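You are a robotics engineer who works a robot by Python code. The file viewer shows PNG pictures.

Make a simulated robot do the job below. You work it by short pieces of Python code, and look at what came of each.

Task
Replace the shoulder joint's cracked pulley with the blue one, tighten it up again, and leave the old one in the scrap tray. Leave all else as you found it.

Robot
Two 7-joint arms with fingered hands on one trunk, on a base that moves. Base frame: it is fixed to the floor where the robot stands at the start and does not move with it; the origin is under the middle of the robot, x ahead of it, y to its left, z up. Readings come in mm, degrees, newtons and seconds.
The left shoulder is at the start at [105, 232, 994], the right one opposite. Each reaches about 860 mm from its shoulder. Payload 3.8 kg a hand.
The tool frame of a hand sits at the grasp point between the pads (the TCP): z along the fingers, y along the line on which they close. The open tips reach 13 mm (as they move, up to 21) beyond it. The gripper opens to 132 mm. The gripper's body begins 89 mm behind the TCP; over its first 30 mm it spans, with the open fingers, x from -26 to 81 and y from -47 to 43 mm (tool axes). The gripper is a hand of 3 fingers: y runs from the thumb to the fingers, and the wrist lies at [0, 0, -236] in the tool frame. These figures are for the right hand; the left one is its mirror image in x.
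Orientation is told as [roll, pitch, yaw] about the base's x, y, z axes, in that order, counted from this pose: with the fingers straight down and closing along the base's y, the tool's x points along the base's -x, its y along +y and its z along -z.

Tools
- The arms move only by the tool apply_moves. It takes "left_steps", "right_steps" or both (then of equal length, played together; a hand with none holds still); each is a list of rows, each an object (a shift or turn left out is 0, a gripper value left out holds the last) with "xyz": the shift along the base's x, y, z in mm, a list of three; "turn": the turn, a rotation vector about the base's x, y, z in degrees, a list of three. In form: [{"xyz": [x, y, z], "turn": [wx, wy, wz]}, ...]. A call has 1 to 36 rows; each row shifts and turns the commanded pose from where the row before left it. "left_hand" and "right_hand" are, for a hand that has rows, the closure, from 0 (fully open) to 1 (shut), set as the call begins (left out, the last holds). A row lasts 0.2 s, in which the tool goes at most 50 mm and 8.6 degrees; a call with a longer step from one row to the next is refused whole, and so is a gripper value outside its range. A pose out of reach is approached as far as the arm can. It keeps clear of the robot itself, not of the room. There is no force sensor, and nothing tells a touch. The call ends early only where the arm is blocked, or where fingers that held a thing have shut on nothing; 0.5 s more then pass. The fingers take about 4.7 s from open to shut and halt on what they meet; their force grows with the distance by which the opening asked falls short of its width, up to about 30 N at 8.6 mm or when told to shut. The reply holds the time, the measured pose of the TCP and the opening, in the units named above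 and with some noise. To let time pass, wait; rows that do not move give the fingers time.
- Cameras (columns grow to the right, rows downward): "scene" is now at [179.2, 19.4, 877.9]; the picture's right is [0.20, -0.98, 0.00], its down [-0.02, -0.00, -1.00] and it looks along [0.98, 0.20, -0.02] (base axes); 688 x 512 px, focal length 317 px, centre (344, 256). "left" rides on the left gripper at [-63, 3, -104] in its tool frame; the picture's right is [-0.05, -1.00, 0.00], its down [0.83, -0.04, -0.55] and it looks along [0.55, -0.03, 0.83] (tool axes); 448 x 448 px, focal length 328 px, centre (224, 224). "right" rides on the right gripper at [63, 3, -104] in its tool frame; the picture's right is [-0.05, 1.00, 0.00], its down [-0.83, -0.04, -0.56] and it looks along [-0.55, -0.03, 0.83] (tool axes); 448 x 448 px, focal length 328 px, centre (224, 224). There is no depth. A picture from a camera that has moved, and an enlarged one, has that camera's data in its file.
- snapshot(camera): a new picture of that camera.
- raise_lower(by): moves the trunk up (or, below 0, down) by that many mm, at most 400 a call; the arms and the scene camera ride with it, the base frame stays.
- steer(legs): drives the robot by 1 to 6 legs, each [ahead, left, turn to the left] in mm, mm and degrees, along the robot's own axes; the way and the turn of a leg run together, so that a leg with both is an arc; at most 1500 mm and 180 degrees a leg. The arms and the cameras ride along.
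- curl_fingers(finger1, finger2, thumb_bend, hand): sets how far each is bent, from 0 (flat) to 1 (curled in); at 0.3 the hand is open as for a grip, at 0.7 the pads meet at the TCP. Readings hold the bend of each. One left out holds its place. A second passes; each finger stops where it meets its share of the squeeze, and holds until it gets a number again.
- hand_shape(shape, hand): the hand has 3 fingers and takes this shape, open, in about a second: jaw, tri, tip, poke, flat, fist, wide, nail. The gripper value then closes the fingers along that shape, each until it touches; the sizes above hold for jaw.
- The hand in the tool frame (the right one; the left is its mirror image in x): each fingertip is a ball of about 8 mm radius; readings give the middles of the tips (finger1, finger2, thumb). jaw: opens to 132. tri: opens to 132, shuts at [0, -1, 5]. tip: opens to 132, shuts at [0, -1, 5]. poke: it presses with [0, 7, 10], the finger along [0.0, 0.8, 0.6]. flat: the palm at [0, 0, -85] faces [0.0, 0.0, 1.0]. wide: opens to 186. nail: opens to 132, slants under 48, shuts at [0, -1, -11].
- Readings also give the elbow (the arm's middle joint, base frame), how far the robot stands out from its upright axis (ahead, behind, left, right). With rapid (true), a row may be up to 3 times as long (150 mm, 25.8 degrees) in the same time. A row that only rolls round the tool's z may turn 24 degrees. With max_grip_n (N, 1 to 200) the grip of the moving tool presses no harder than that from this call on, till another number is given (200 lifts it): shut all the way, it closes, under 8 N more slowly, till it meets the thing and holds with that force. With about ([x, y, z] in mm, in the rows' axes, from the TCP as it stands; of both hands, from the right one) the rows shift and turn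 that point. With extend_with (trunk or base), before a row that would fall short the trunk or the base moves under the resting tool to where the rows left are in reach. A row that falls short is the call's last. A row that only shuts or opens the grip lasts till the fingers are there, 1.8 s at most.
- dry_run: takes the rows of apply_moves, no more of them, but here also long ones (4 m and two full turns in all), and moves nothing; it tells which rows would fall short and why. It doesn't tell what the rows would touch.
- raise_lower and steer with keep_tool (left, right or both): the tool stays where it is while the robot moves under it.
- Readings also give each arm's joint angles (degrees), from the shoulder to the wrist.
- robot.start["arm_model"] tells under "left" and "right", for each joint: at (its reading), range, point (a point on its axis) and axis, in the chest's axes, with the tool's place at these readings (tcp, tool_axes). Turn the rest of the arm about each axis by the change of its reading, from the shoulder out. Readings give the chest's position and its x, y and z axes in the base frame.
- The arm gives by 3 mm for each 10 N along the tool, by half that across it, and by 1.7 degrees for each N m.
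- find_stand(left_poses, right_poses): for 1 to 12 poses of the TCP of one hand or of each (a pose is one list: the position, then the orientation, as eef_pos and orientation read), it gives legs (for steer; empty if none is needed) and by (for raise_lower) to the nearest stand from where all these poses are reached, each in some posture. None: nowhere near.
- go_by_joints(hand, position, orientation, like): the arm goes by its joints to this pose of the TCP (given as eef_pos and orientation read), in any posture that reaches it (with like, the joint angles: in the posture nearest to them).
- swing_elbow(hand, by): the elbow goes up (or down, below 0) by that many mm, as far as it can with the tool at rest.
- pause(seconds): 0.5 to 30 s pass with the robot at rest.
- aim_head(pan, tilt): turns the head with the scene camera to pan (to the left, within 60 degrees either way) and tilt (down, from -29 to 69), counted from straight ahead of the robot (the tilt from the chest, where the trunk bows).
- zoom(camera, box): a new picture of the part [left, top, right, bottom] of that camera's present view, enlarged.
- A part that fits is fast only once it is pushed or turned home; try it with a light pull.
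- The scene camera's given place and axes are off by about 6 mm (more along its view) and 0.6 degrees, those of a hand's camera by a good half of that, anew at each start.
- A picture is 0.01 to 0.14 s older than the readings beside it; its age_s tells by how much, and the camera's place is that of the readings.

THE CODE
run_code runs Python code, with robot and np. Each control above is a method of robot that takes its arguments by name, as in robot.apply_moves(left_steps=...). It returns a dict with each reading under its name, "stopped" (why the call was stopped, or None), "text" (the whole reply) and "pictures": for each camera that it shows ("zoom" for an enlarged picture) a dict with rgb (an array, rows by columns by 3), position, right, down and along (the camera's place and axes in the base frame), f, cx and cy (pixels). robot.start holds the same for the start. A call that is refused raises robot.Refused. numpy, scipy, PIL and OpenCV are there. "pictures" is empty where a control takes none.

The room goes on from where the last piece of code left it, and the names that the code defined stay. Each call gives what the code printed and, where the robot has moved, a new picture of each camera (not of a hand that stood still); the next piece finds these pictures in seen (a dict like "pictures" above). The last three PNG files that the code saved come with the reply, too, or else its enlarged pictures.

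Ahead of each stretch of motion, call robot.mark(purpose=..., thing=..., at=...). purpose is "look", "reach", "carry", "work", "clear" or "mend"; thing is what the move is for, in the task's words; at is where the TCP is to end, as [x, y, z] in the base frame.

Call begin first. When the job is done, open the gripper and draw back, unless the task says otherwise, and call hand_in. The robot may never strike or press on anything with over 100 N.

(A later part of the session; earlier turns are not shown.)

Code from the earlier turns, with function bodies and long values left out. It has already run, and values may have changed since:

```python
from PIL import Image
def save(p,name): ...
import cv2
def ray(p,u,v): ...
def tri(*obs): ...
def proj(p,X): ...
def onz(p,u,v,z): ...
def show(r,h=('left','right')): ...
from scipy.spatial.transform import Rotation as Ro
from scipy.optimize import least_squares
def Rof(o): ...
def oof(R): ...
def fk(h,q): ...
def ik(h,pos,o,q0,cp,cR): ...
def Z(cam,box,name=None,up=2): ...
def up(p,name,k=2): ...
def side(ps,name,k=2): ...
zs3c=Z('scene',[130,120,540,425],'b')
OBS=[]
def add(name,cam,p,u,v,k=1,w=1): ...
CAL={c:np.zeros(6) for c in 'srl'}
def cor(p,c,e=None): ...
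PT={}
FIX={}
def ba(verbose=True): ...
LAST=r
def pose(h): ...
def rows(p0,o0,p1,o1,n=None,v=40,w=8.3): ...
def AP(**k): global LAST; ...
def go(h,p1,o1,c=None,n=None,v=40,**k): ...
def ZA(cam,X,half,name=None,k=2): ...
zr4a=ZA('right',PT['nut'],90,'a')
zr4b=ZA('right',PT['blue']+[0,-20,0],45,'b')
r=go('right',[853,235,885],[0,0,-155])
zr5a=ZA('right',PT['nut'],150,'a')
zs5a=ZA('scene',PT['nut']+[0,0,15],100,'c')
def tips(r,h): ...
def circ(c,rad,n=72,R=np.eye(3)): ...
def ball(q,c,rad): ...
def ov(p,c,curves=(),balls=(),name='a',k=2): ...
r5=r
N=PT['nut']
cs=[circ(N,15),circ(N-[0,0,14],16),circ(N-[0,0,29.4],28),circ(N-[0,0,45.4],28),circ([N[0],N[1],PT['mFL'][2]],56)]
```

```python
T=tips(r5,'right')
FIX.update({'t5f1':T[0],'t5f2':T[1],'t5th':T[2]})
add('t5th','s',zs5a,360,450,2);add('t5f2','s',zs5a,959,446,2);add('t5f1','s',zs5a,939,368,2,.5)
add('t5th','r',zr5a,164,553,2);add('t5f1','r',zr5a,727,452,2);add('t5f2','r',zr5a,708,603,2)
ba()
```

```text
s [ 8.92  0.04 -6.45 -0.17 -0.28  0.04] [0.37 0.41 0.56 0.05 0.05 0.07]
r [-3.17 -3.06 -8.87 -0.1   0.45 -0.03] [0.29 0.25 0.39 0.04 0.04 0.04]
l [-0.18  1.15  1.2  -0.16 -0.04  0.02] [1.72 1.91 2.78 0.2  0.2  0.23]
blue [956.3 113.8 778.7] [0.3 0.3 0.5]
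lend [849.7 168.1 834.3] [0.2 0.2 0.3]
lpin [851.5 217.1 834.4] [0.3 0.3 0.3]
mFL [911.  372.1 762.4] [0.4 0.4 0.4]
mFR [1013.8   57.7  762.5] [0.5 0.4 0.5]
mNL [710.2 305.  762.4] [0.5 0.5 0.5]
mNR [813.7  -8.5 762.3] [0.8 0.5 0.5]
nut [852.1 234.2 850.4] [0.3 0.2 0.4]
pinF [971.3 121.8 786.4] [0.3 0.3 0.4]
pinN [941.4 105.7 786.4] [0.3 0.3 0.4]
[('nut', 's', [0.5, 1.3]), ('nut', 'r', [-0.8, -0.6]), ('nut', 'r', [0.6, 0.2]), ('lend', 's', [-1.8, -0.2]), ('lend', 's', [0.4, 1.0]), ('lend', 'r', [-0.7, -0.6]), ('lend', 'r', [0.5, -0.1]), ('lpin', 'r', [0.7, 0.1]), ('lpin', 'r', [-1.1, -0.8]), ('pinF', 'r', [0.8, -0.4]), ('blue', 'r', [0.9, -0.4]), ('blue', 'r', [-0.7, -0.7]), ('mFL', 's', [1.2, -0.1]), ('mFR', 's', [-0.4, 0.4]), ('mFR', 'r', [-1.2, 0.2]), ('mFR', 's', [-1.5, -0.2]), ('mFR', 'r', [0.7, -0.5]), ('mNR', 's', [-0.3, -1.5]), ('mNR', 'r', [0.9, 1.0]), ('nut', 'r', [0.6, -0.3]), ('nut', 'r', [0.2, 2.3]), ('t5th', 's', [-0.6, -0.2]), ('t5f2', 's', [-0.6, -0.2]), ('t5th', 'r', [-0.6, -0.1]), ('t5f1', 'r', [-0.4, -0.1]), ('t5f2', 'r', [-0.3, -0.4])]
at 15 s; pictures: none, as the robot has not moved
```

```python
CAL={c:np.r_[CAL[c][:6],0,0] for c in 'srl'}
def cor(p,c,e=None):
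    e=CAL[c] if e is None else e
    A=np.array([p['right'],p['down'],p['along']]).T
    A2=A@Ro.from_rotvec(np.radians(e[3:6])).as_matrix()
    q=dict(p);q['position']=np.array(p['position'])+A@e[:3];q['right'],q['down'],q['along']=A2.T;q['f']=p['f']*(1+e[6]/100);q['k1']=e[7]/100
    return q
def proj(p,X):
    d=np.array(X,float)-np.array(p['position']);z=d@np.array(p['along']);x=d@np.array(p['right'])/z;y=d@np.array(p['down'])/z
    s=1+p.get('k1',0)*(x*x+y*y)
    return np.stack([p['cx']+p['f']*x*s,p['cy']+p['f']*y*s],-1)
def key(c,p): return (c,)+tuple(np.round(np.array(p['position'])/1).astype(int).tolist())
PO={}
def ba(verbose=True,sf=1e-3,sk=1e-3,sp=.7,sr=.1):
    names=sorted({o[0] for o in OBS if o[0] not in FIX});keys=sorted({key(o[1],o[2]) for o in OBS})
    X0=[PT[n] if n in PT else tri(*[(o[2],o[3],o[4]) for o in OBS if o[0]==n])[0] for n in names]
    sig=np.r_[[4,4,7,.4,.4,.4,sf,sk],[2.4,2.4,4,.25,.25,.25,sf,sk]*2,[sp,sp,sp,sr,sr,sr]*len(keys)];m=len(sig)
    def f(x,det=False):
        E={c:x[8*i:8*i+8] for i,c in enumerate('srl')};X=dict(zip(names,x[m:].reshape(-1,3)));X.update(FIX)
        O=dict(zip(keys,x[24:m].reshape(-1,6)));res=[]
        for n,c,p,u,v,w in OBS:
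            own=n in FIX and c!='s'
            q=cor(p,c,E[c]+(0 if own else np.r_[O[key(c,p)],0,0]));d=(X[n]-q['position'])@q['along']
            res.append((proj(q,X[n])-[u,v])*d/p['f']*(1 if det else w/.2))
        if det: return res
        ex=[(X[a][2]-X[b][2])/.1 for a,b in(('mFL','mFR'),('mFL','mNL'),('mFL','mNR'),('pinF','pinN'),('lend','lpin'))]
        return np.r_[np.ravel(res),x[:m]/sig,ex]
    s=least_squares(f,np.r_[CAL['s'][:6],0,0,CAL['r'][:6],0,0,CAL['l'][:6],0,0,np.zeros(6*len(keys)),np.ravel(X0)],max_nfev=8,x_scale='jac')
    sd=np.sqrt(np.diag(np.linalg.inv(s.jac.T@s.jac)));print('cost',s.cost)
    for i,c in enumerate('srl'): CAL[c]=s.x[8*i:8*i+8];print(c,CAL[c].round(2),sd[8*i:8*i+8].round(2))
    for k_,o in zip(keys,s.x[24:m].reshape(-1,6)):
        PO[k_]=o
        if verbose:print(k_,o.round(2))
    for i,n in enumerate(names): PT[n]=s.x[m+3*i:m+3+3*i];print(n,PT[n].round(1),sd[m+3*i:m+3+3*i].round(1))
    if verbose: print([(o[0],o[1],np.round(e,1).tolist()) for o,e in zip(OBS,f(s.x,True)) if np.linalg.norm(e)*o[5]>.3])
np.set_printoptions(suppress=True,linewidth=160)
ba(sf=2,sk=3);ba()
```

```text
cost 48.5051105868998
s [ 9.48 -0.21 -8.96 -0.24 -0.41  0.06  0.44  1.42] [0.94 1.   1.74 0.11 0.1  0.1  0.4  1.14]
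r [-3.08 -3.09 -8.19 -0.06  0.28 -0.11 -0.66  0.54] [0.28 0.24 0.64 0.09 0.1  0.1  0.34 0.72]
l [-0.46  0.13  0.56 -0.02 -0.05 -0.02  0.65  0.53] [1.95 2.19 3.81 0.23 0.22 0.24 1.42 2.77]
('l', 714, 453, 1286) [-0.04  0.01  0.02 -0.   -0.01 -0.  ]
('r', 372, -53, 1293) [ 0.12 -0.04  0.07 -0.01  0.04 -0.04]
('r', 373, -52, 1123) [ 0.59  0.1   0.12  0.06  0.09 -0.06]
('r', 797, 121, 1292) [ 1.51  0.8  -0.74 -0.15  0.06  0.09]
('r', 836, 264, 1114) [ 1.43 -0.15  0.11  0.06  0.05  0.02]
('r', 910, 256, 987) [-0.03  1.48  0.22 -0.08 -0.    0.  ]
('s', 179, 19, 878) [-0.12 -0.09 -0.15 -0.01  0.04  0.02]
('s', 201, 27, 1045) [ 0.25 -0.01  0.22 -0.    0.02 -0.05]
('s', 613, 112, 1000) [ 0.16  0.1  -0.16 -0.   -0.08  0.03]
blue [957.4 114.5 777.3] [0.7 0.4 0.6]
lend [850.2 168.8 833.7] [0.5 0.3 0.3]
lpin [852.1 218.2 833.7] [0.5 0.3 0.3]
mFL [912.  374.4 761.1] [0.7 0.7 0.6]
mFR [1015.1   58.4  761.2] [0.8 0.6 0.6]
mNL [710.4 306.5 761.1] [0.6 0.7 0.6]
mNR [814.2  -8.2 761.1] [0.7 0.6 0.6]
nut [852.4 235.  850.3] [0.4 0.3 0.3]
pinF [972.5 122.6 785.2] [0.7 0.4 0.5]
pinN [942.4 106.3 785.2] [0.6 0.4 0.5]
[('lend', 's', [-1.7, -0.2]), ('lend', 's', [0.3, 0.8]), ('blue', 'r', [-0.2, -0.9]), ('mFR', 's', [-0.9, 0.1]), ('mNR', 'r', [0.5, 0.7]), ('lend', 'r', [0.1, 0.3])]
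cost 54.65537688821717
s [ 9.02 -0.95 -5.58 -0.3  -0.39  0.07  0.    0.  ] [0.89 0.94 0.85 0.11 0.1  0.1  0.   0.  ]
r [-3.35 -3.04 -9.29 -0.05  0.37 -0.1  -0.   -0.  ] [0.25 0.24 0.38 0.08 0.08 0.1  0.   0.  ]
l [-0.94  0.5   1.49 -0.07 -0.1  -0.03  0.    0.  ] [1.88 2.01 3.43 0.2  0.21 0.24 0.   0.  ]
('l', 714, 453, 1286) [-0.08  0.04  0.05 -0.01 -0.02 -0.  ]
('r', 372, -53, 1293) [ 0.15  0.05  0.03 -0.05  0.05 -0.05]
('r', 373, -52, 1123) [ 0.59  0.31  0.04  0.01  0.09 -0.07]
('r', 797, 121, 1292) [ 1.27  0.99 -1.46 -0.11  0.03  0.14]
('r', 836, 264, 1114) [ 1.31 -0.25  0.19  0.09  0.07 -0.  ]
('r', 910, 256, 987) [-0.05  1.41  0.21 -0.08 -0.   -0.  ]
('s', 179, 19, 878) [-0.11 -0.09 -0.08 -0.    0.03  0.02]
('s', 201, 27, 1045) [ 0.27 -0.01  0.52  0.01  0.01 -0.04]
('s', 613, 112, 1000) [ 0.11  0.07 -0.49 -0.03 -0.07  0.03]
blue [957.4 114.8 777.3] [0.6 0.3 0.5]
lend [850.3 169.1 833.7] [0.5 0.3 0.3]
lpin [852.2 218.2 833.8] [0.5 0.3 0.3]
mFL [912.2 374.6 761.2] [0.7 0.6 0.5]
mFR [1015.    58.8  761.2] [0.8 0.4 0.5]
mNL [710.7 307.  761.2] [0.5 0.7 0.5]
mNR [814.5  -7.9 761.2] [0.7 0.5 0.5]
nut [852.5 235.1 850.3] [0.4 0.3 0.3]
pinF [972.5 122.9 785.2] [0.6 0.3 0.5]
pinN [942.4 106.7 785.2] [0.6 0.3 0.5]
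[('nut', 's', [0.5, 0.7]), ('lend', 's', [-1.6, -0.2]), ('lend', 's', [0.5, 0.9]), ('pinF', 'r', [0.5, 0.8]), ('mFR', 's', [-0.3, 0.1]), ('mFR', 'r', [-0.5, 0.0]), ('mFR', 's', [-1.2, -0.0]), ('mNR', 's', [0.1, -0.9]), ('mNR', 'r', [0.4, 0.9])]
at 15 s; pictures: none, as the robot has not moved
```

```python
r=go('right',[853,235.3,850],[0,0,-155],n=3)
print(robot.snapshot(camera='scene').keys())
```

```text
t 15.8 stopped None
right [853.4, 234.7, 849.8] [0.3, 0.0, -155.1] w 59.6 bend [0.52, 0.52, 0.52] tips [[11.5, 37.0, 4.7], [-11.8, 37.0, 4.6], [0.1, -38.7, 4.4]] 
   q [110.3, 26.7, -97.4, 84.9, 99.3, -68.0, 161.4] elbow [855.3, -42.3, 1194.4]
base [425.1, 54.1, 17.8] chest [435.2, 60.1, 1153.7] [0.9183, 0.2944, -0.2647] trunk [-449.0, 33.0] out [549.0, 280.0, 576.0, 309.0] head [-3.1, 42.0]
EXTRA ["right joints allow a turn about the tool's z of: [10.0, -330.0]"]
dict_keys(['stopped', 'text', 'taken', 'pictures'])
at 16 s; pictures: scene, right
```

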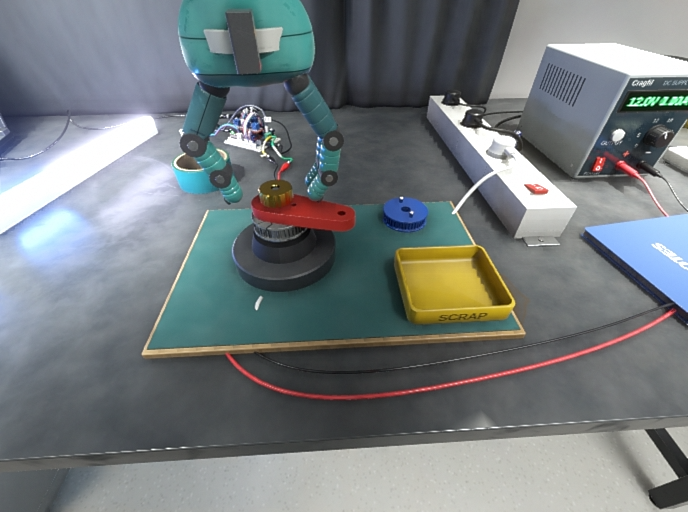

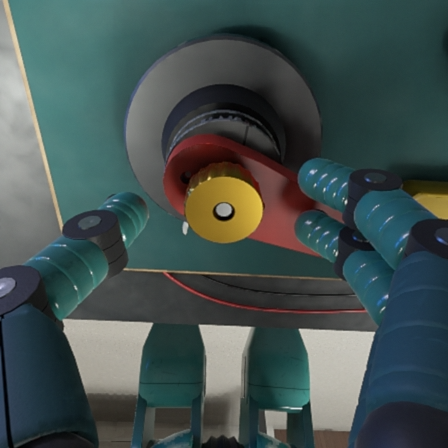

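```python
r6=r;zr6=ZA('right',PT['nut'],150);zs6=ZA('scene',PT['nut'],100)
ZERO={'xyz':[0,0,0]}
r=AP(right_steps=[ZERO],right_hand=1.0,max_grip_n=25)
zr7=ZA('right',PT['nut'],120,'a');zs7=ZA('scene',PT['nut']-[0,0,8],70,'b');r7=r
```

```text
t 17.7 stopped None
right [853.3, 234.1, 849.1] [0.3, 0.0, -155.2] w 23.0 bend [0.63, 0.64, 0.63] tips [[11.7, 19.7, 4.8], [-11.9, 18.0, 4.4], [0.3, -21.0, 4.1]] 
   q [110.3, 26.6, -97.5, 85.0, 99.2, -67.9, 161.5] elbow [855.3, -42.3, 1194.4]
base [425.1, 54.1, 17.8] chest [435.1, 60.2, 1153.7] [0.9182, 0.2945, -0.2647] trunk [-449.0, 33.0] out [549.0, 280.0, 576.0, 309.0] head [-3.1, 42.0]
EXTRA ["right joints allow a turn about the tool's z of: [10.0, -330.0]"]
at 18 s; pictures: scene, right, a.png, b.png
```

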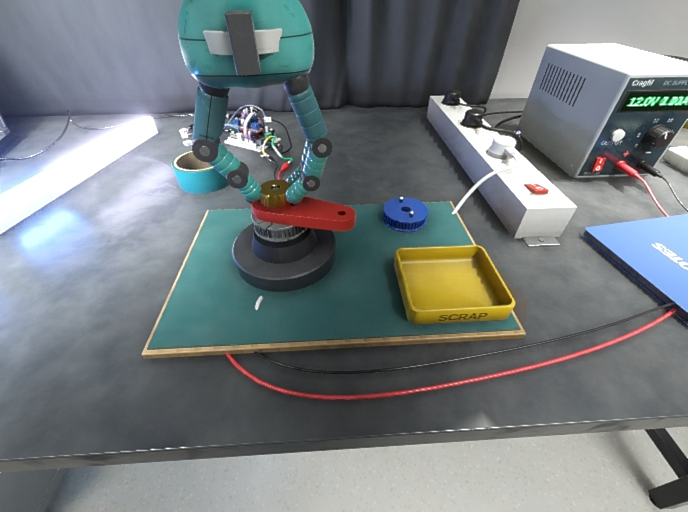

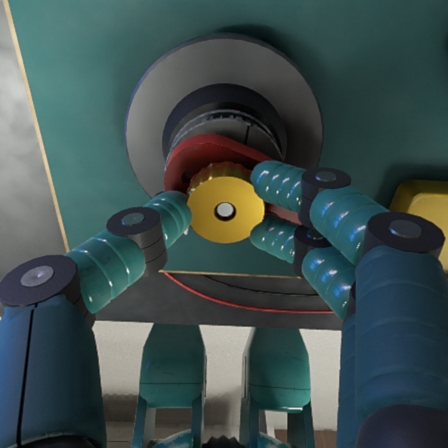

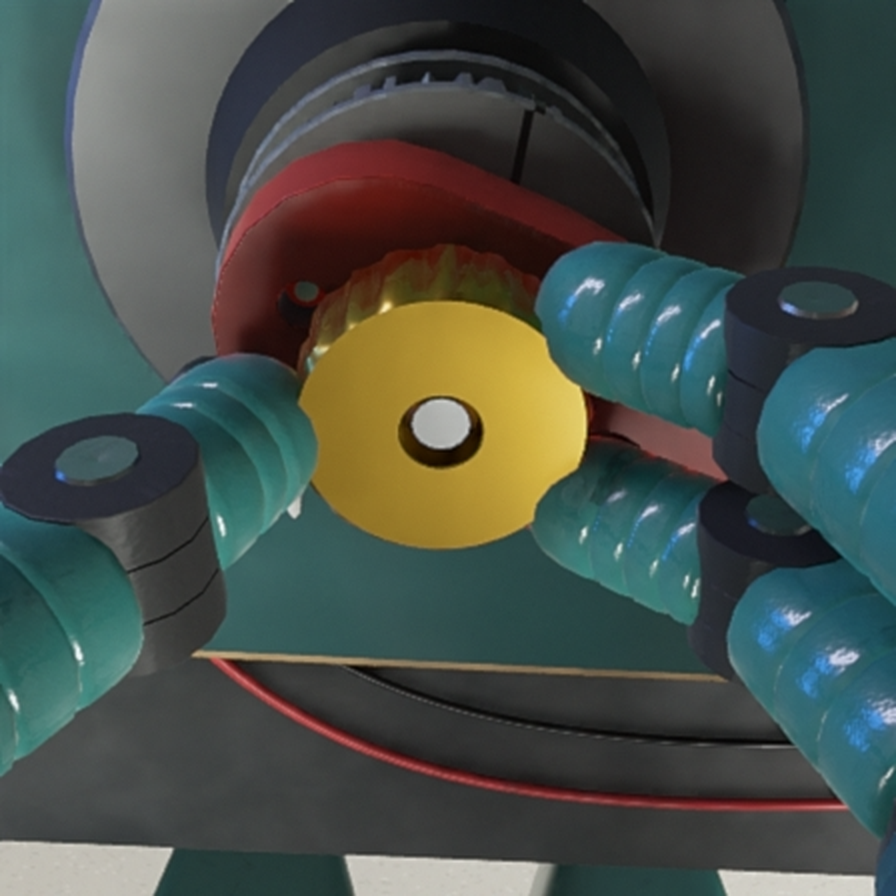

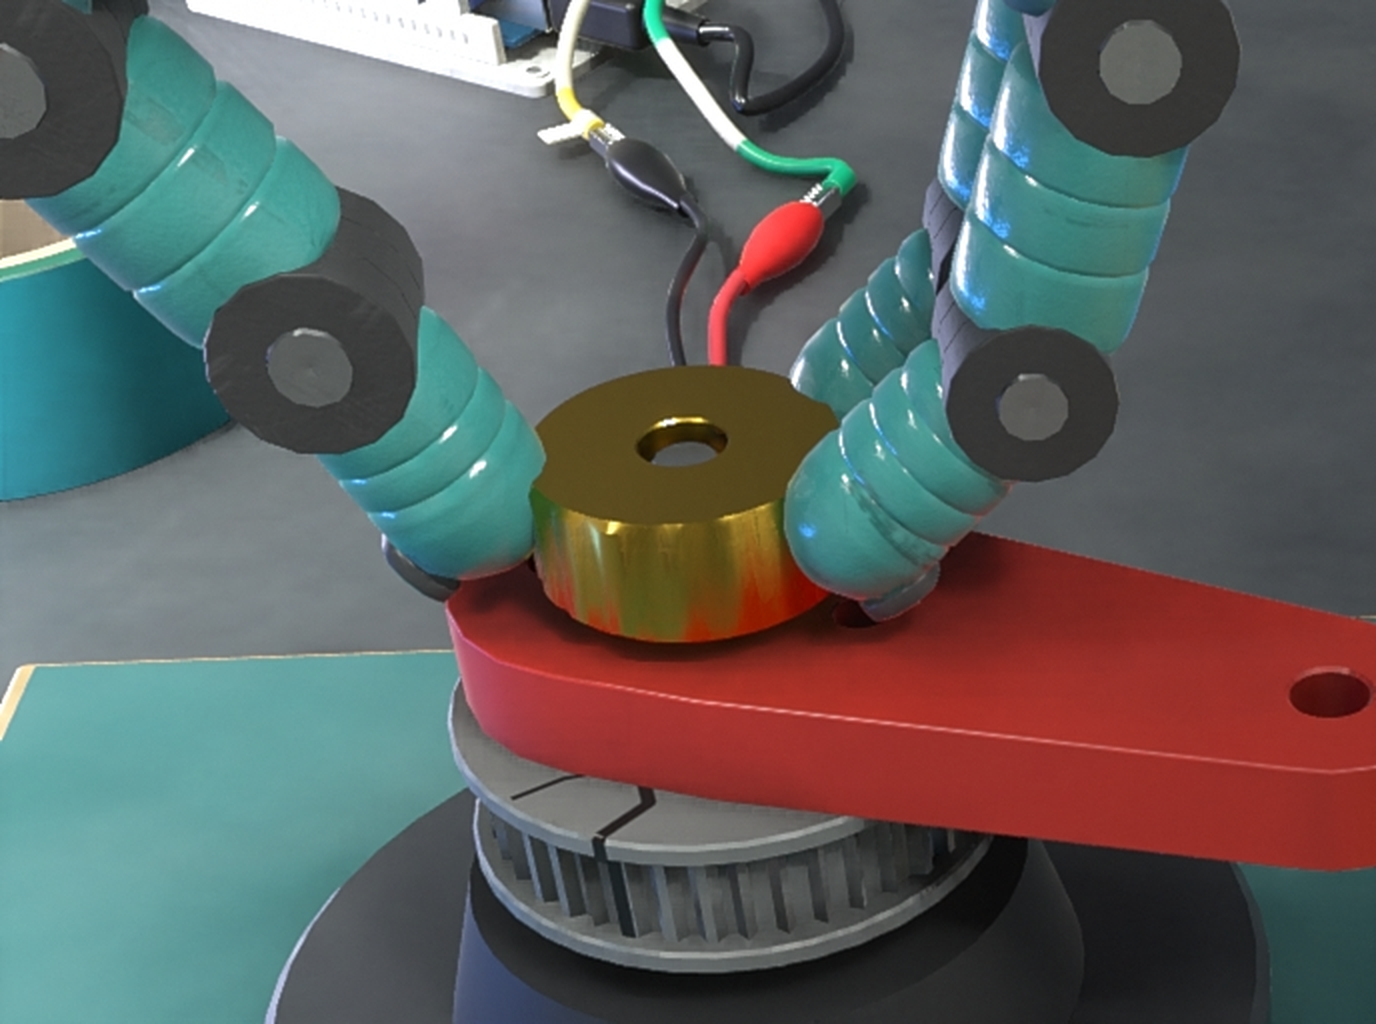

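```python
def cen(r,h='right'):
    T=np.array(r[h+'_fingertips'])[:,:2];A=2*(T[1:]-T[0]);b=(T[1:]**2).sum(1)-(T[0]**2).sum();c=np.linalg.solve(A,b)
    W=np.array(r[h+'_eef_pos'])+Rof(r[h+'_orientation'])@np.r_[c,4.5]
    print('centre tool',c.round(2),'rad',np.linalg.norm(T[0]-c).round(2),'world',W.round(2));return W
cen(r)
robot.mark(purpose='work',thing='unscrew the nut',at=[853,235,850])
r=AP(right_steps=[{'turn':[0,0,a]} for a in (8,14,19,19)]);cen(r)
zr8=ZA('right',PT['nut'],120,'a');zs8=ZA('scene',PT['nut']-[0,0,8],70,'b');r8=r
```

```text
centre tool [1.21 0.69] rad 21.71 world [854.7  233.96 844.6 ]
t 19.0 stopped None
right [853.3, 232.2, 850.2] [0.3, -0.1, -94.7] w 23.1 bend [0.63, 0.65, 0.63] tips [[12.2, 20.1, 4.7], [-12.3, 16.9, 4.2], [0.2, -20.7, 3.6]] 
   q [108.5, 27.3, -95.0, 85.7, 96.8, -69.9, 101.8] elbow [857.5, -47.5, 1185.9]
base [425.2, 54.1, 17.8] chest [435.5, 59.3, 1153.6] [0.9182, 0.2944, -0.2651] trunk [-449.0, 33.0] out [522.0, 280.0, 576.0, 312.0] head [-3.1, 42.0]
EXTRA ["right joints allow a turn about the tool's z of: [70.0, -270.0]"]
centre tool [2.25 0.86] rad 21.66 world [854.37 234.37 845.7 ]
at 19 s; pictures: scene, right, a.png, b.png
```

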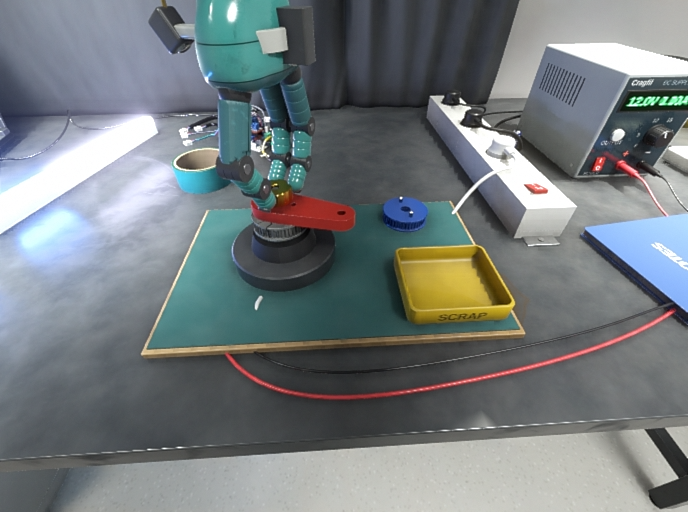

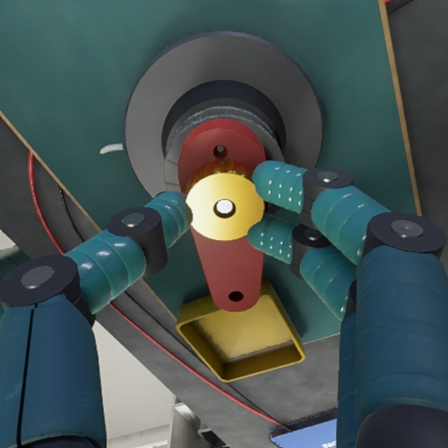

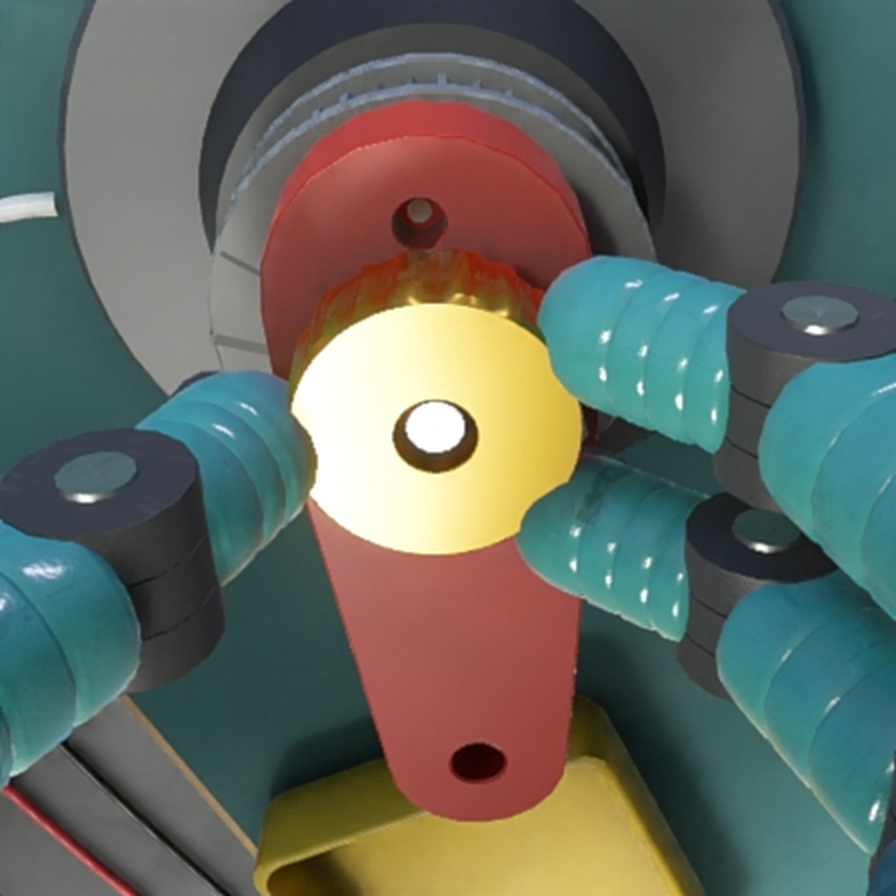

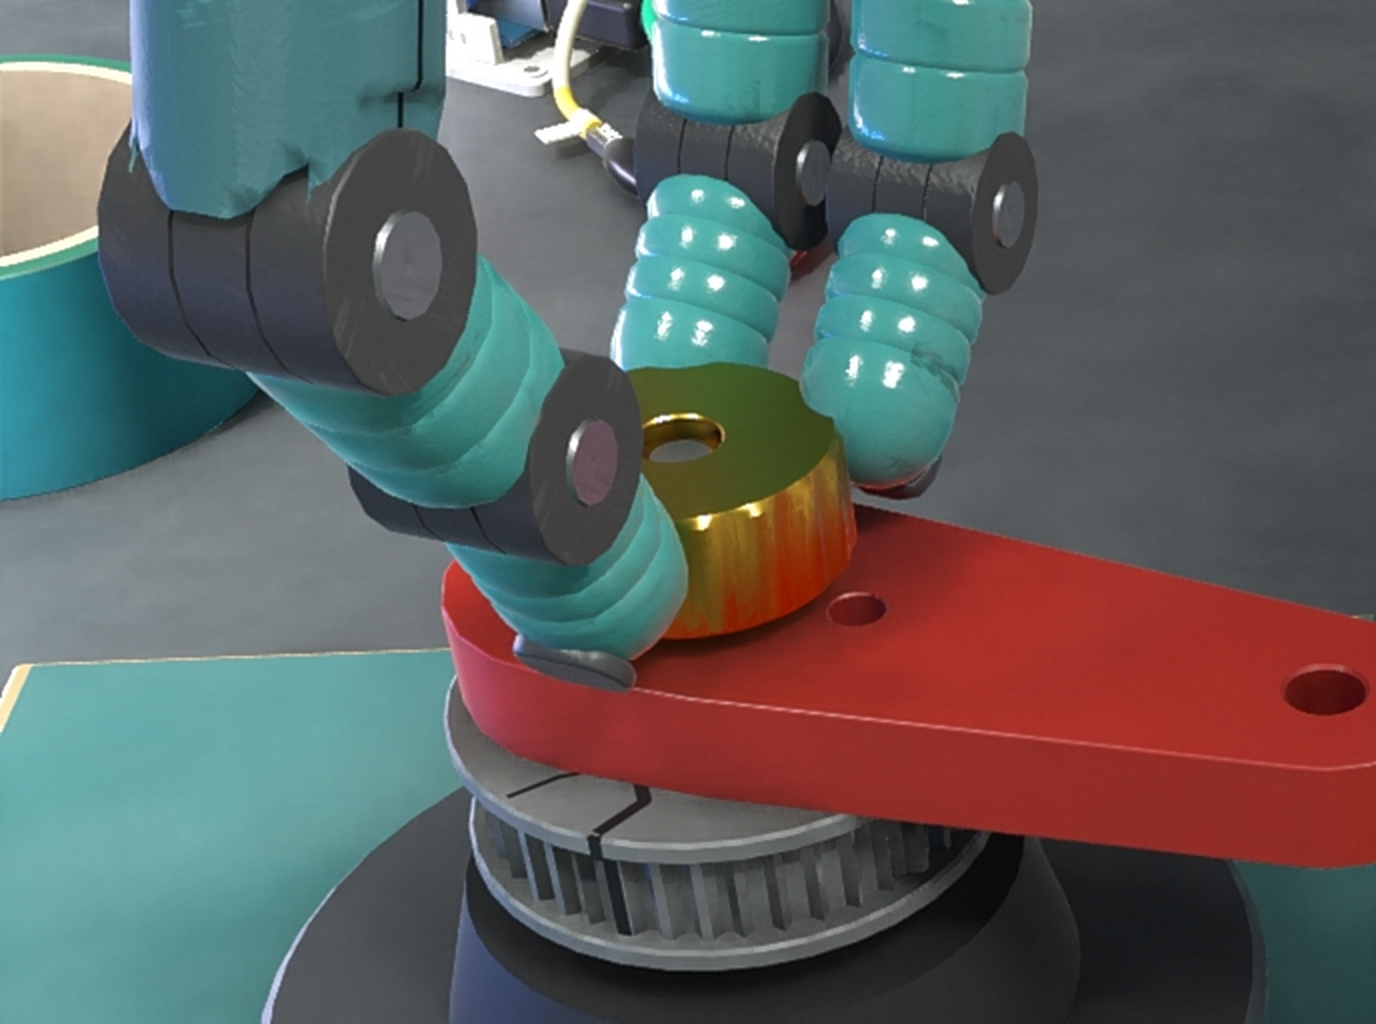

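```python
r=AP(right_steps=[{'xyz':[.8,.6,.3],'turn':[0,0,8]}]+[{'turn':[0,0,22]}]*11+[{'xyz':[0,0,.3],'turn':[0,0,8]}]);cen(r)
zr9=ZA('right',PT['nut'],120,'a');zs9=ZA('scene',PT['nut']-[0,0,8],70,'b');r9=r
```

```text
t 21.9 stopped None
right [853.6, 235.3, 851.0] [0.4, -0.4, 163.2] w 23.5 bend [0.63, 0.65, 0.63] tips [[12.0, 19.3, 4.5], [-12.3, 16.9, 4.2], [0.2, -20.7, 3.6]] 
   q [103.8, 26.9, -88.4, 84.5, 92.7, -75.3, -156.7] elbow [856.7, -53.9, 1166.5]
base [425.1, 54.1, 17.8] chest [435.3, 59.8, 1153.9] [0.9184, 0.2944, -0.2644] trunk [-449.0, 33.0] out [537.0, 280.0, 576.0, 314.0] head [-3.1, 42.0]
EXTRA ["right joints allow a turn about the tool's z of: [330.0, -10.0]"]
centre tool [1.57 0.63] rad 21.38 world [854.89 234.22 846.49]
at 22 s; pictures: scene, right, a.png, b.png
```

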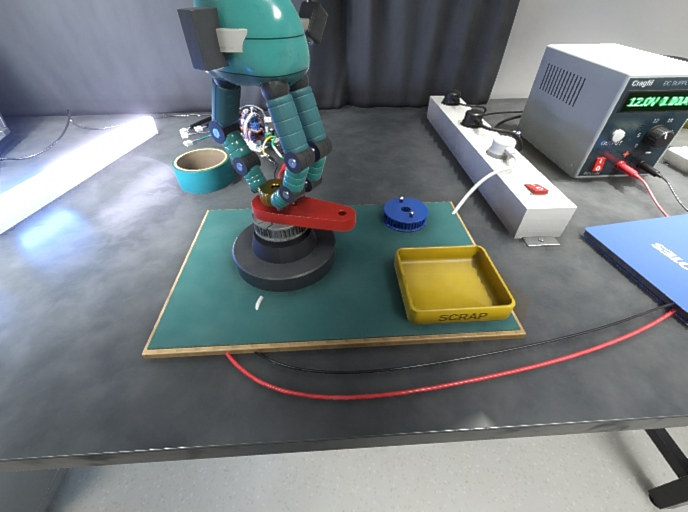

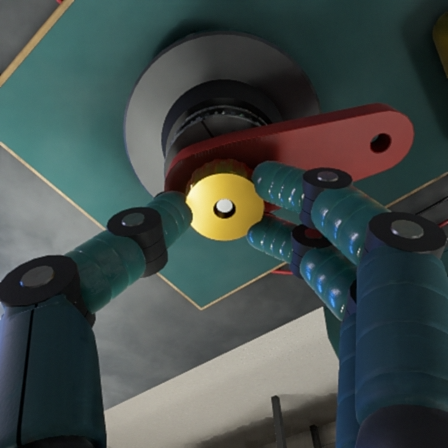

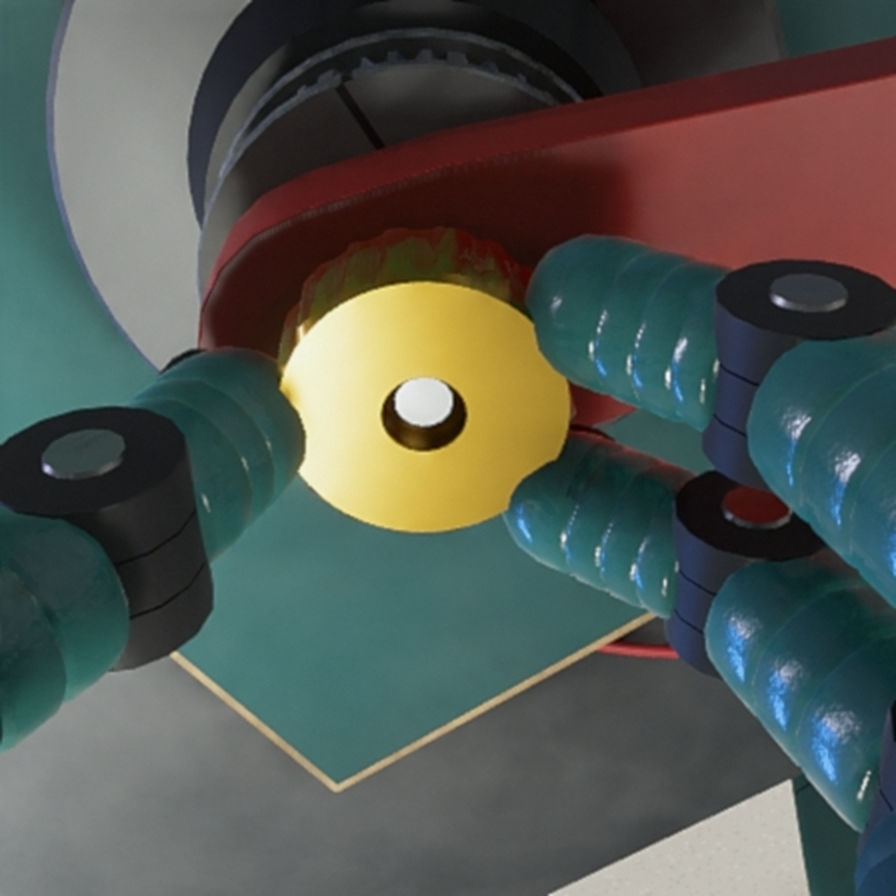

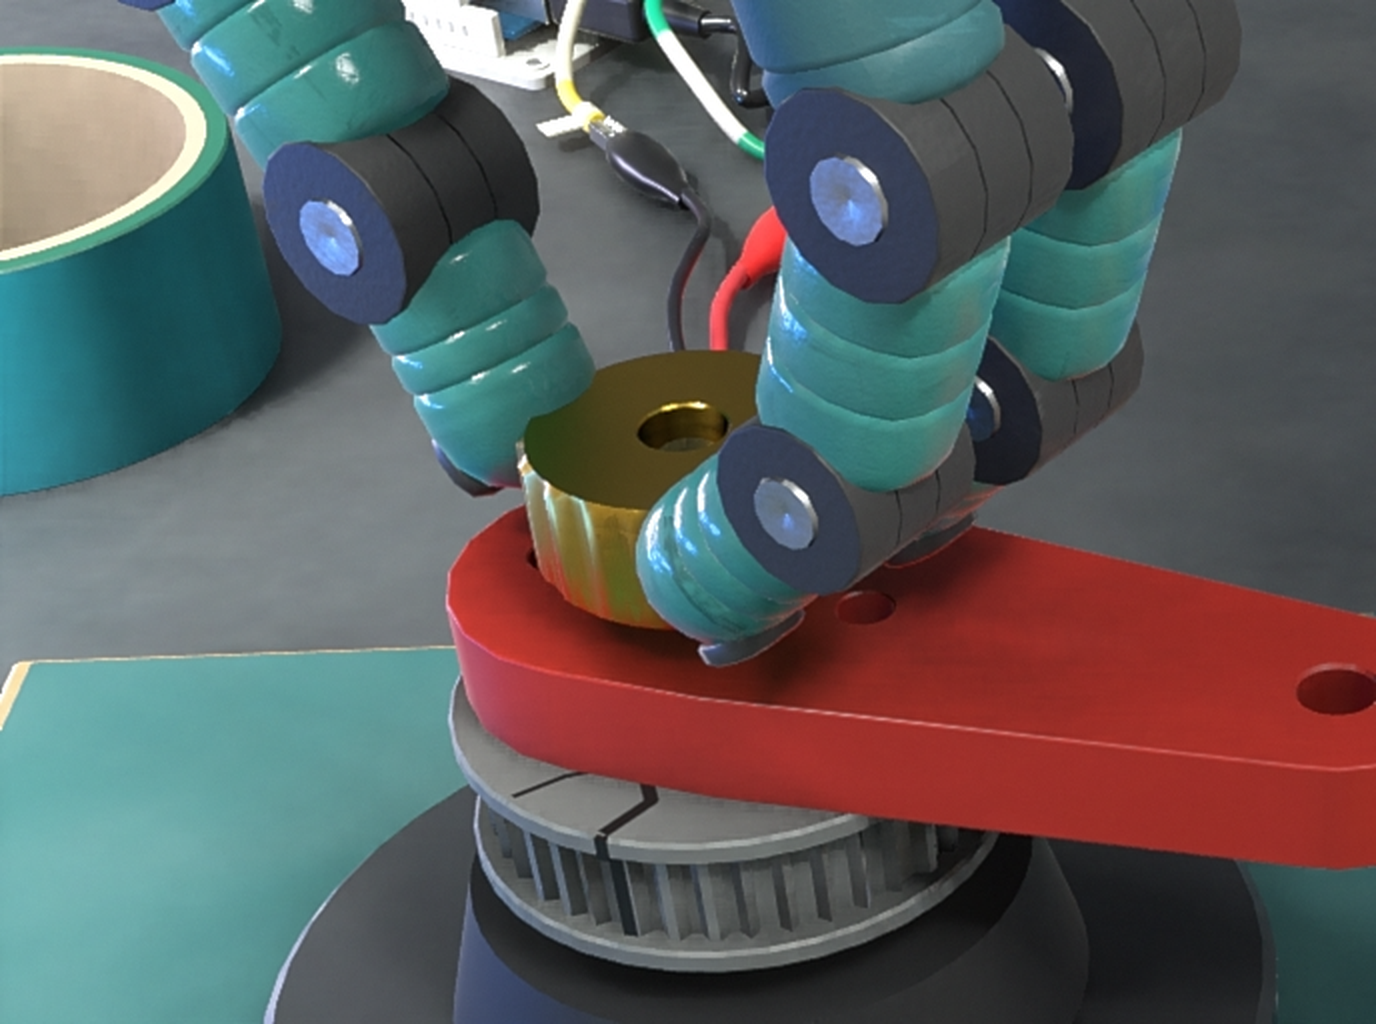

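```python
zs9c=Z('scene',[130,120,540,425],'a')
def rect(p,c,z,x0,x1,y0,y1,s):
    q=cor(p,c);ys=np.arange(y1,y0,-1/s);xs=np.arange(x1,x0,-1/s);Y,X=np.meshgrid(ys,xs)
    uv=proj(q,np.stack([X,Y,0*X+z],-1))-.5
    return cv2.remap(p['rgb'],uv[...,0].astype('f4'),uv[...,1].astype('f4'),cv2.INTER_CUBIC)
a=rect(zs3c,'s',761,680,1100,-40,480,2.4);b=rect(zs9c,'s',761,680,1100,-40,480,2.4)
g=lambda x:cv2.cvtColor(x,cv2.COLOR_RGB2GRAY)
Image.fromarray(np.dstack([g(a),g(b),g(b)])).save('b.png')
for p,u,v in((zs7,35,665),(zs8,34,664),(zs9,30,661)): print(onz(cor(p,'s'),u/2,v/2,761.2),p['position'],p['cx'],p['cy'])
for p,u,v in((zs7,1329,692),(zs8,1325,688),(zs9,1337,688)): print(onz(cor(p,'s'),u/2,v/2,833.7))
def zon(p,c,u,v,xy):
    o,d=ray(cor(p,c),u,v);t=((np.array(xy[:2])-o[:2])@d[:2])/(d[:2]@d[:2]);return o+t*d
for p,u,v in((zs7,681.5,442),(zs8,679,437.5),(zs9,683,426.5)): print(zon(p,'s',u/2,v/2,PT['nut']))
```

```text
[912.70448909 373.82491971 761.2       ] [ 612.7  111.8 1000.3] 675.6 555.9
[912.91477051 373.77301555 761.2       ] [ 612.6  111.4 1000.2] 675.6 555.9
[912.84164453 374.10642151 761.2       ] [ 612.5  111.9 1000.5] 678.2 555.8
[850.35729217 169.04504033 833.7       ]
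[850.7815418  169.19858925 833.7       ]
[850.6292111  168.92713449 833.7       ]
[852.56726043 234.91510703 850.18869286]
[852.63798731 234.78714612 850.55330753]
[852.64723912 234.76883592 851.37508405]
at 22 s; pictures: a.png, b.png
```

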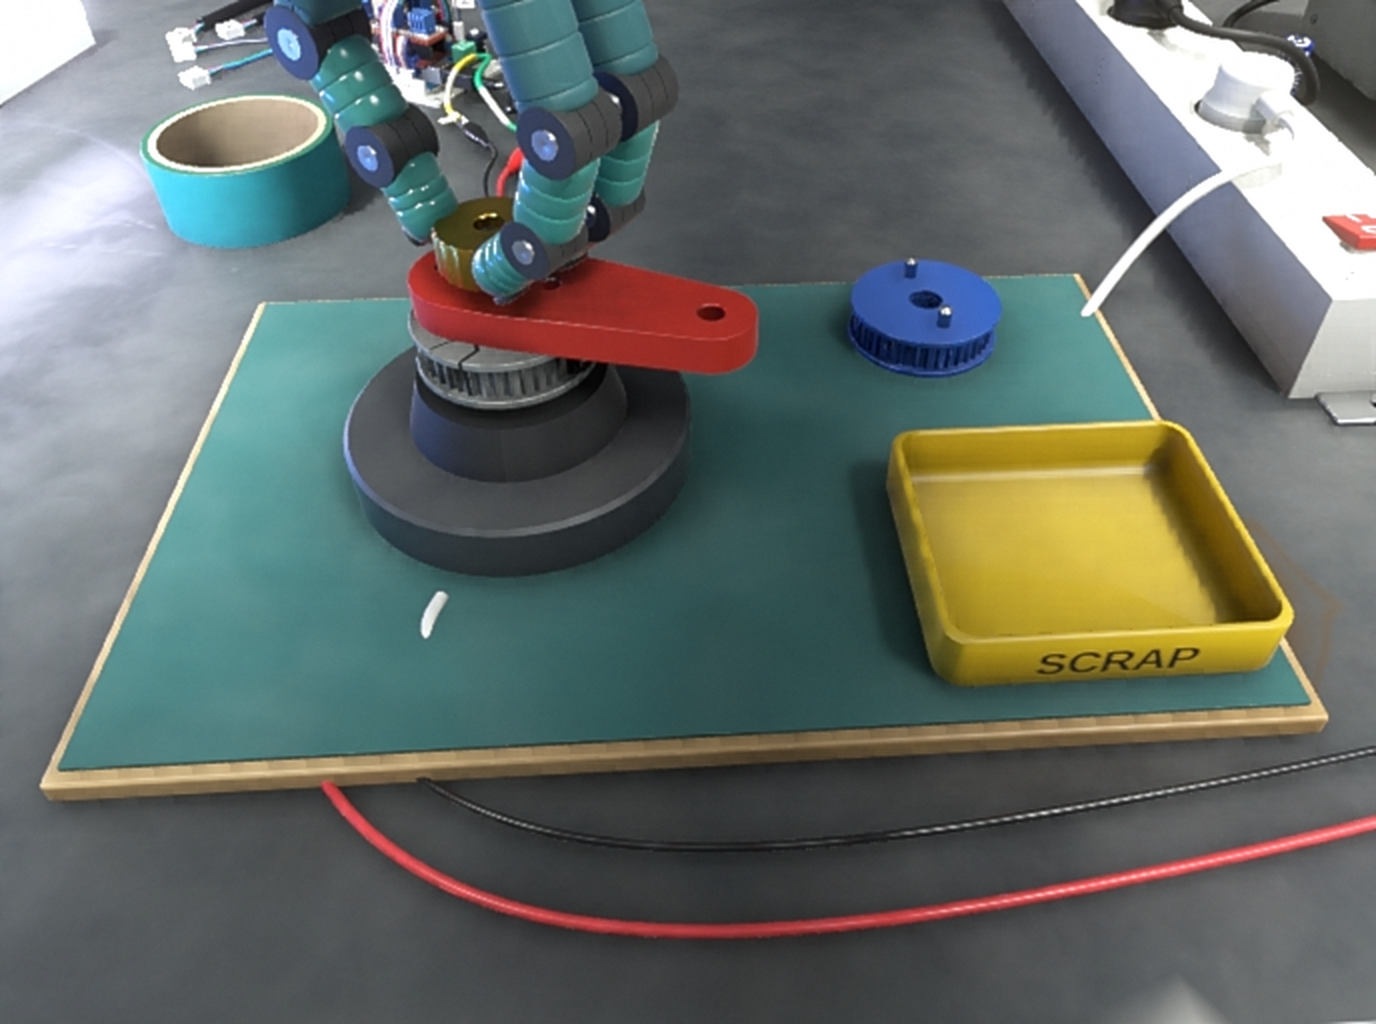

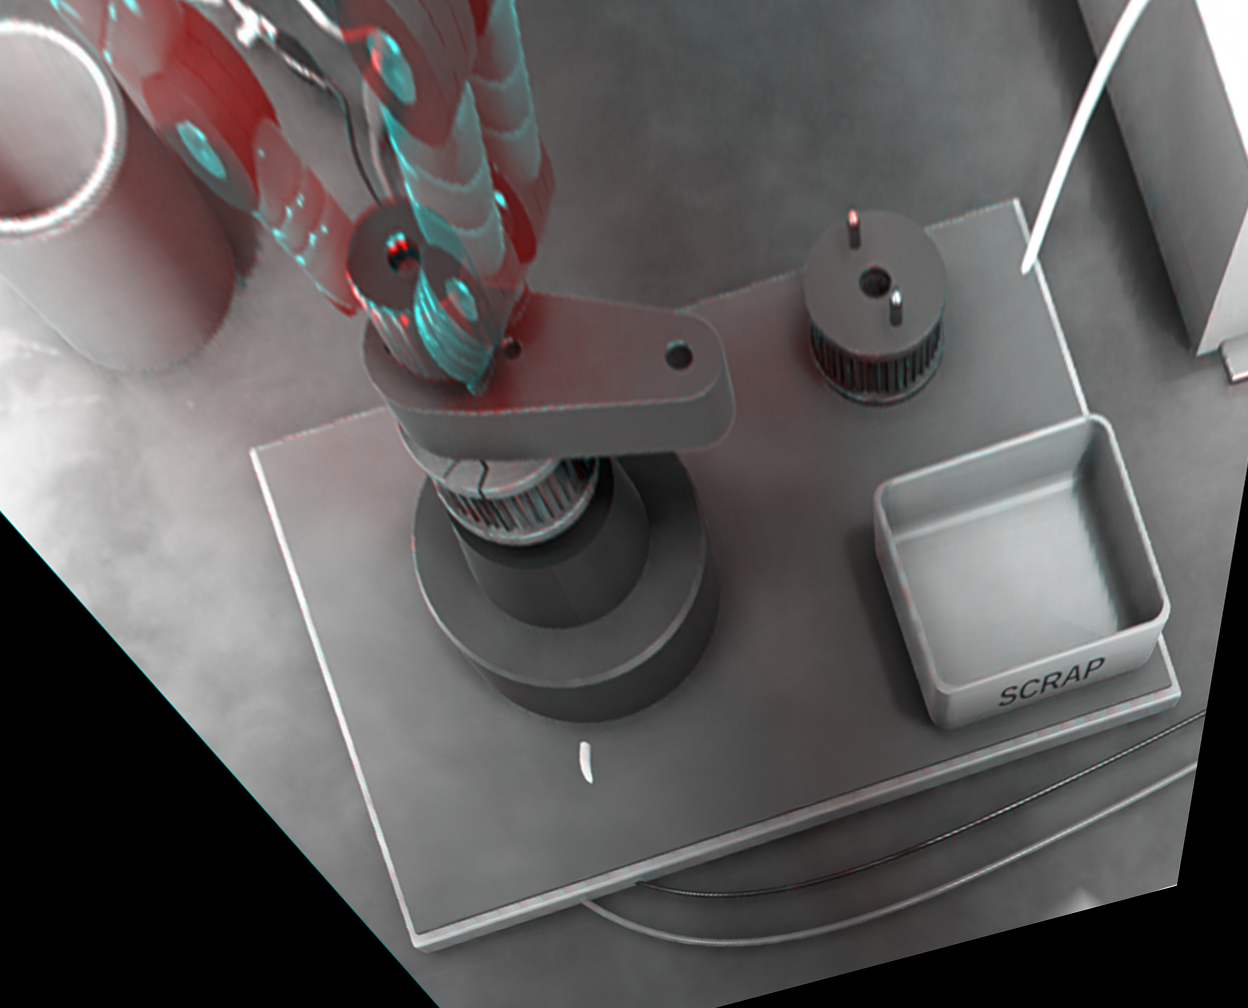

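```python
AX=np.array([854.7,234.2])
def q7(): return LAST['right_joint angles'][6]
def Q(**k):
    global LAST
    LAST=robot.apply_moves(**k);h='right' if 'right_steps' in k else 'left'
    print(' ',LAST['t'],LAST[h+'_eef_pos'],LAST[h+'_orientation'],'w',LAST[h+'_width'],'q7',LAST[h+'_joint angles'][6],LAST['stopped'] or '')
    if LAST['stopped']: raise RuntimeError(LAST['text'])
    return LAST
def roll(total,first=(0,0,0),mid=None,last=(0,0,0),tilt=(0,0)):
    s=np.sign(total);rest=total-s*(16+(8 if mid is not None else 0));n=int(np.ceil(abs(rest)/23.8))
    body=[{'turn':[0,0,float(rest/n)]} for _ in range(n)]
    if mid is not None: body.insert(n//2,{'xyz':list(map(float,mid)),'turn':[0,0,8*s]})
    return [{'xyz':list(map(float,first)),'turn':[float(tilt[0]),float(tilt[1]),8*s]}]+body+[{'xyz':list(map(float,last)),'turn':[0,0,8*s]}]
NB=[216,140,331,226]
LOG=[]
def unscrew(ztop,grip=14,lift=1.8):
    p,o=pose('right')
    Q(right_steps=[ZERO]+roll(-(165-q7())),right_hand=.70)
    p,o=pose('right');d=np.r_[AX,ztop-.8]-p;print('  corr',d.round(1))
    a=Z('scene',NB)
    Q(right_steps=[{'xyz':d.tolist()},ZERO],right_hand=1.0,max_grip_n=grip);cen(LAST)
    Q(right_steps=roll(q7()+165,first=(0,0,lift/2),last=(0,0,lift/2)));cen(LAST)
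    b=Z('scene',NB);LOG.append((a,b,LAST))
    return a,b
def nutov(p,z): return ov(p,'s',[circ([852.6,234.85,z],15),circ([852.6,234.85,z],4.2)],name=None,k=1)
a,b=unscrew(851.4)
side([nutov(a,851.4),nutov(b,852.6)],'a',1)
```

```text
26.4 [853.3, 234.8, 853.2] [0.2, -0.2, -159.0] w 39.3 q7 164.9 
  corr [ 1.4 -0.6 -2.6]
  27.3 [855.5, 234.0, 849.4] [0.4, -0.2, -158.8] w 24.2 q7 164.5 
centre tool [-0.52 -1.43] rad 23.09 world [854.5  235.11 844.89]
  30.9 [855.4, 235.2, 850.9] [0.5, -0.1, 171.1] w 23.8 q7 -164.5 
centre tool [-1.39  0.21] rad 21.11 world [853.98 235.18 846.4 ]
at 31 s; pictures: scene, right, a.png
```

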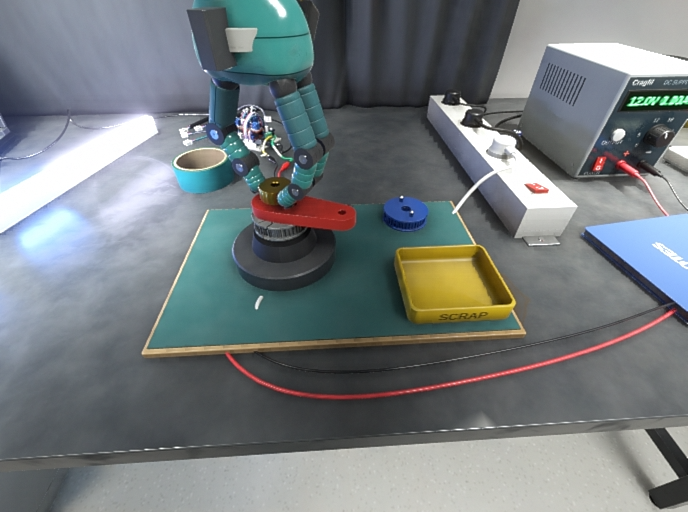

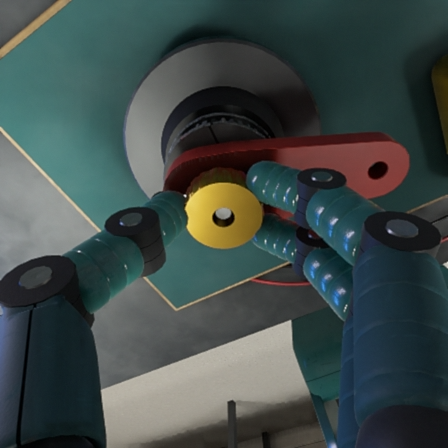

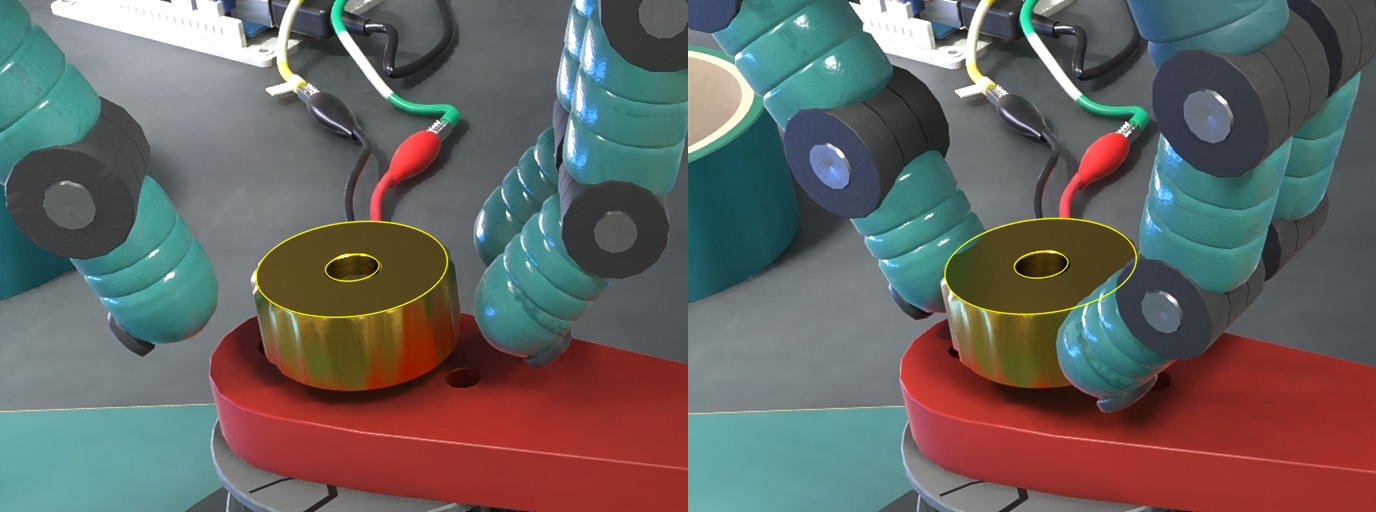

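```python
from scipy.ndimage import map_coordinates,gaussian_filter
def edge(p,c,curve_in,curve_out):
    q=cor(p,c);im=p.setdefault('_g',None)
    if im is None: im=p['_g']=gaussian_filter(p['rgb'].astype(float),(0.7,0.7,0))
    v=[]
    for cu in(curve_in,curve_out):
        uv=proj(q,cu)-.5;v.append(np.stack([map_coordinates(im[...,k],[uv[:,1],uv[:,0]],order=1) for k in range(3)],1))
    return np.minimum(np.linalg.norm(v[0]-v[1],axis=1),35).mean()
def nutz(p,z0):
    zs=np.arange(z0-3,z0+4,.1)
    sc=[edge(p,'s',circ([852.6,234.85,z],14.7),circ([852.6,234.85,z],15.3))+.6*edge(p,'s',circ([852.6,234.85,z],4.0),circ([852.6,234.85,z],4.7)) for z in zs]
    return round(float(zs[np.argmax(gaussian_filter(np.array(sc),1.5))]),2)
print(nutz(a,851.4),nutz(b,852.6),nutz(zs7,850))
def unscrew(ztop,grip=14,lift=1.25,corr=(0,0,0)):
    Q(right_steps=[ZERO]+roll(-(165-q7()),last=corr),right_hand=.70)
    a=Z('scene',NB)
    Q(right_steps=[ZERO],right_hand=1.0,max_grip_n=grip);cen(LAST)
    Q(right_steps=roll(q7()+165,first=(0,0,lift/2),last=(0,0,lift/2)));cen(LAST)
    b=Z('scene',NB);LOG.append((a,b,LAST))
    za,zb=nutz(a,ztop),nutz(b,ztop+1.2);print('nut top',za,zb)
    side([nutov(a,za),nutov(b,zb)],'a',1)
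    return zb
zt=852.6
for i in range(2):
    z2=unscrew(zt,corr=(-.8,.3,0) if i==0 else (0,0,0));dz=z2-zt;zt=z2
    if abs(dz-1.15)>.45:break
```

```text
851.3 852.5 850.1
  35.7 [854.9, 235.5, 849.9] [0.3, 0.1, -159.0] w 39.9 q7 164.9 
  37.2 [854.9, 236.0, 850.1] [0.2, 0.1, -158.9] w 22.9 q7 164.8 
centre tool [-0.98  0.96] rad 21.38 world [854.35 234.74 845.6 ]
  40.9 [855.1, 234.3, 851.4] [0.1, 0.1, 171.2] w 22.9 q7 -164.4 
centre tool [-0.98  0.96] rad 21.38 world [853.99 233.49 846.9 ]
nut top 852.4 853.6
  45.6 [854.8, 234.1, 852.4] [0.2, -0.1, -158.7] w 38.9 q7 164.5 
  47.3 [855.1, 234.0, 852.0] [0.2, -0.1, -158.5] w 23.0 q7 164.3 
centre tool [-0.93 -0.49] rad 21.31 world [854.05 234.1  847.5 ]
  51.0 [853.7, 234.5, 852.9] [0.5, -0.1, 170.9] w 22.3 q7 -164.5 
centre tool [-2.04 -0.12] rad 21.71 world [851.69 234.91 848.4 ]
nut top 853.6 854.7
at 51 s; pictures: scene, a.png
```

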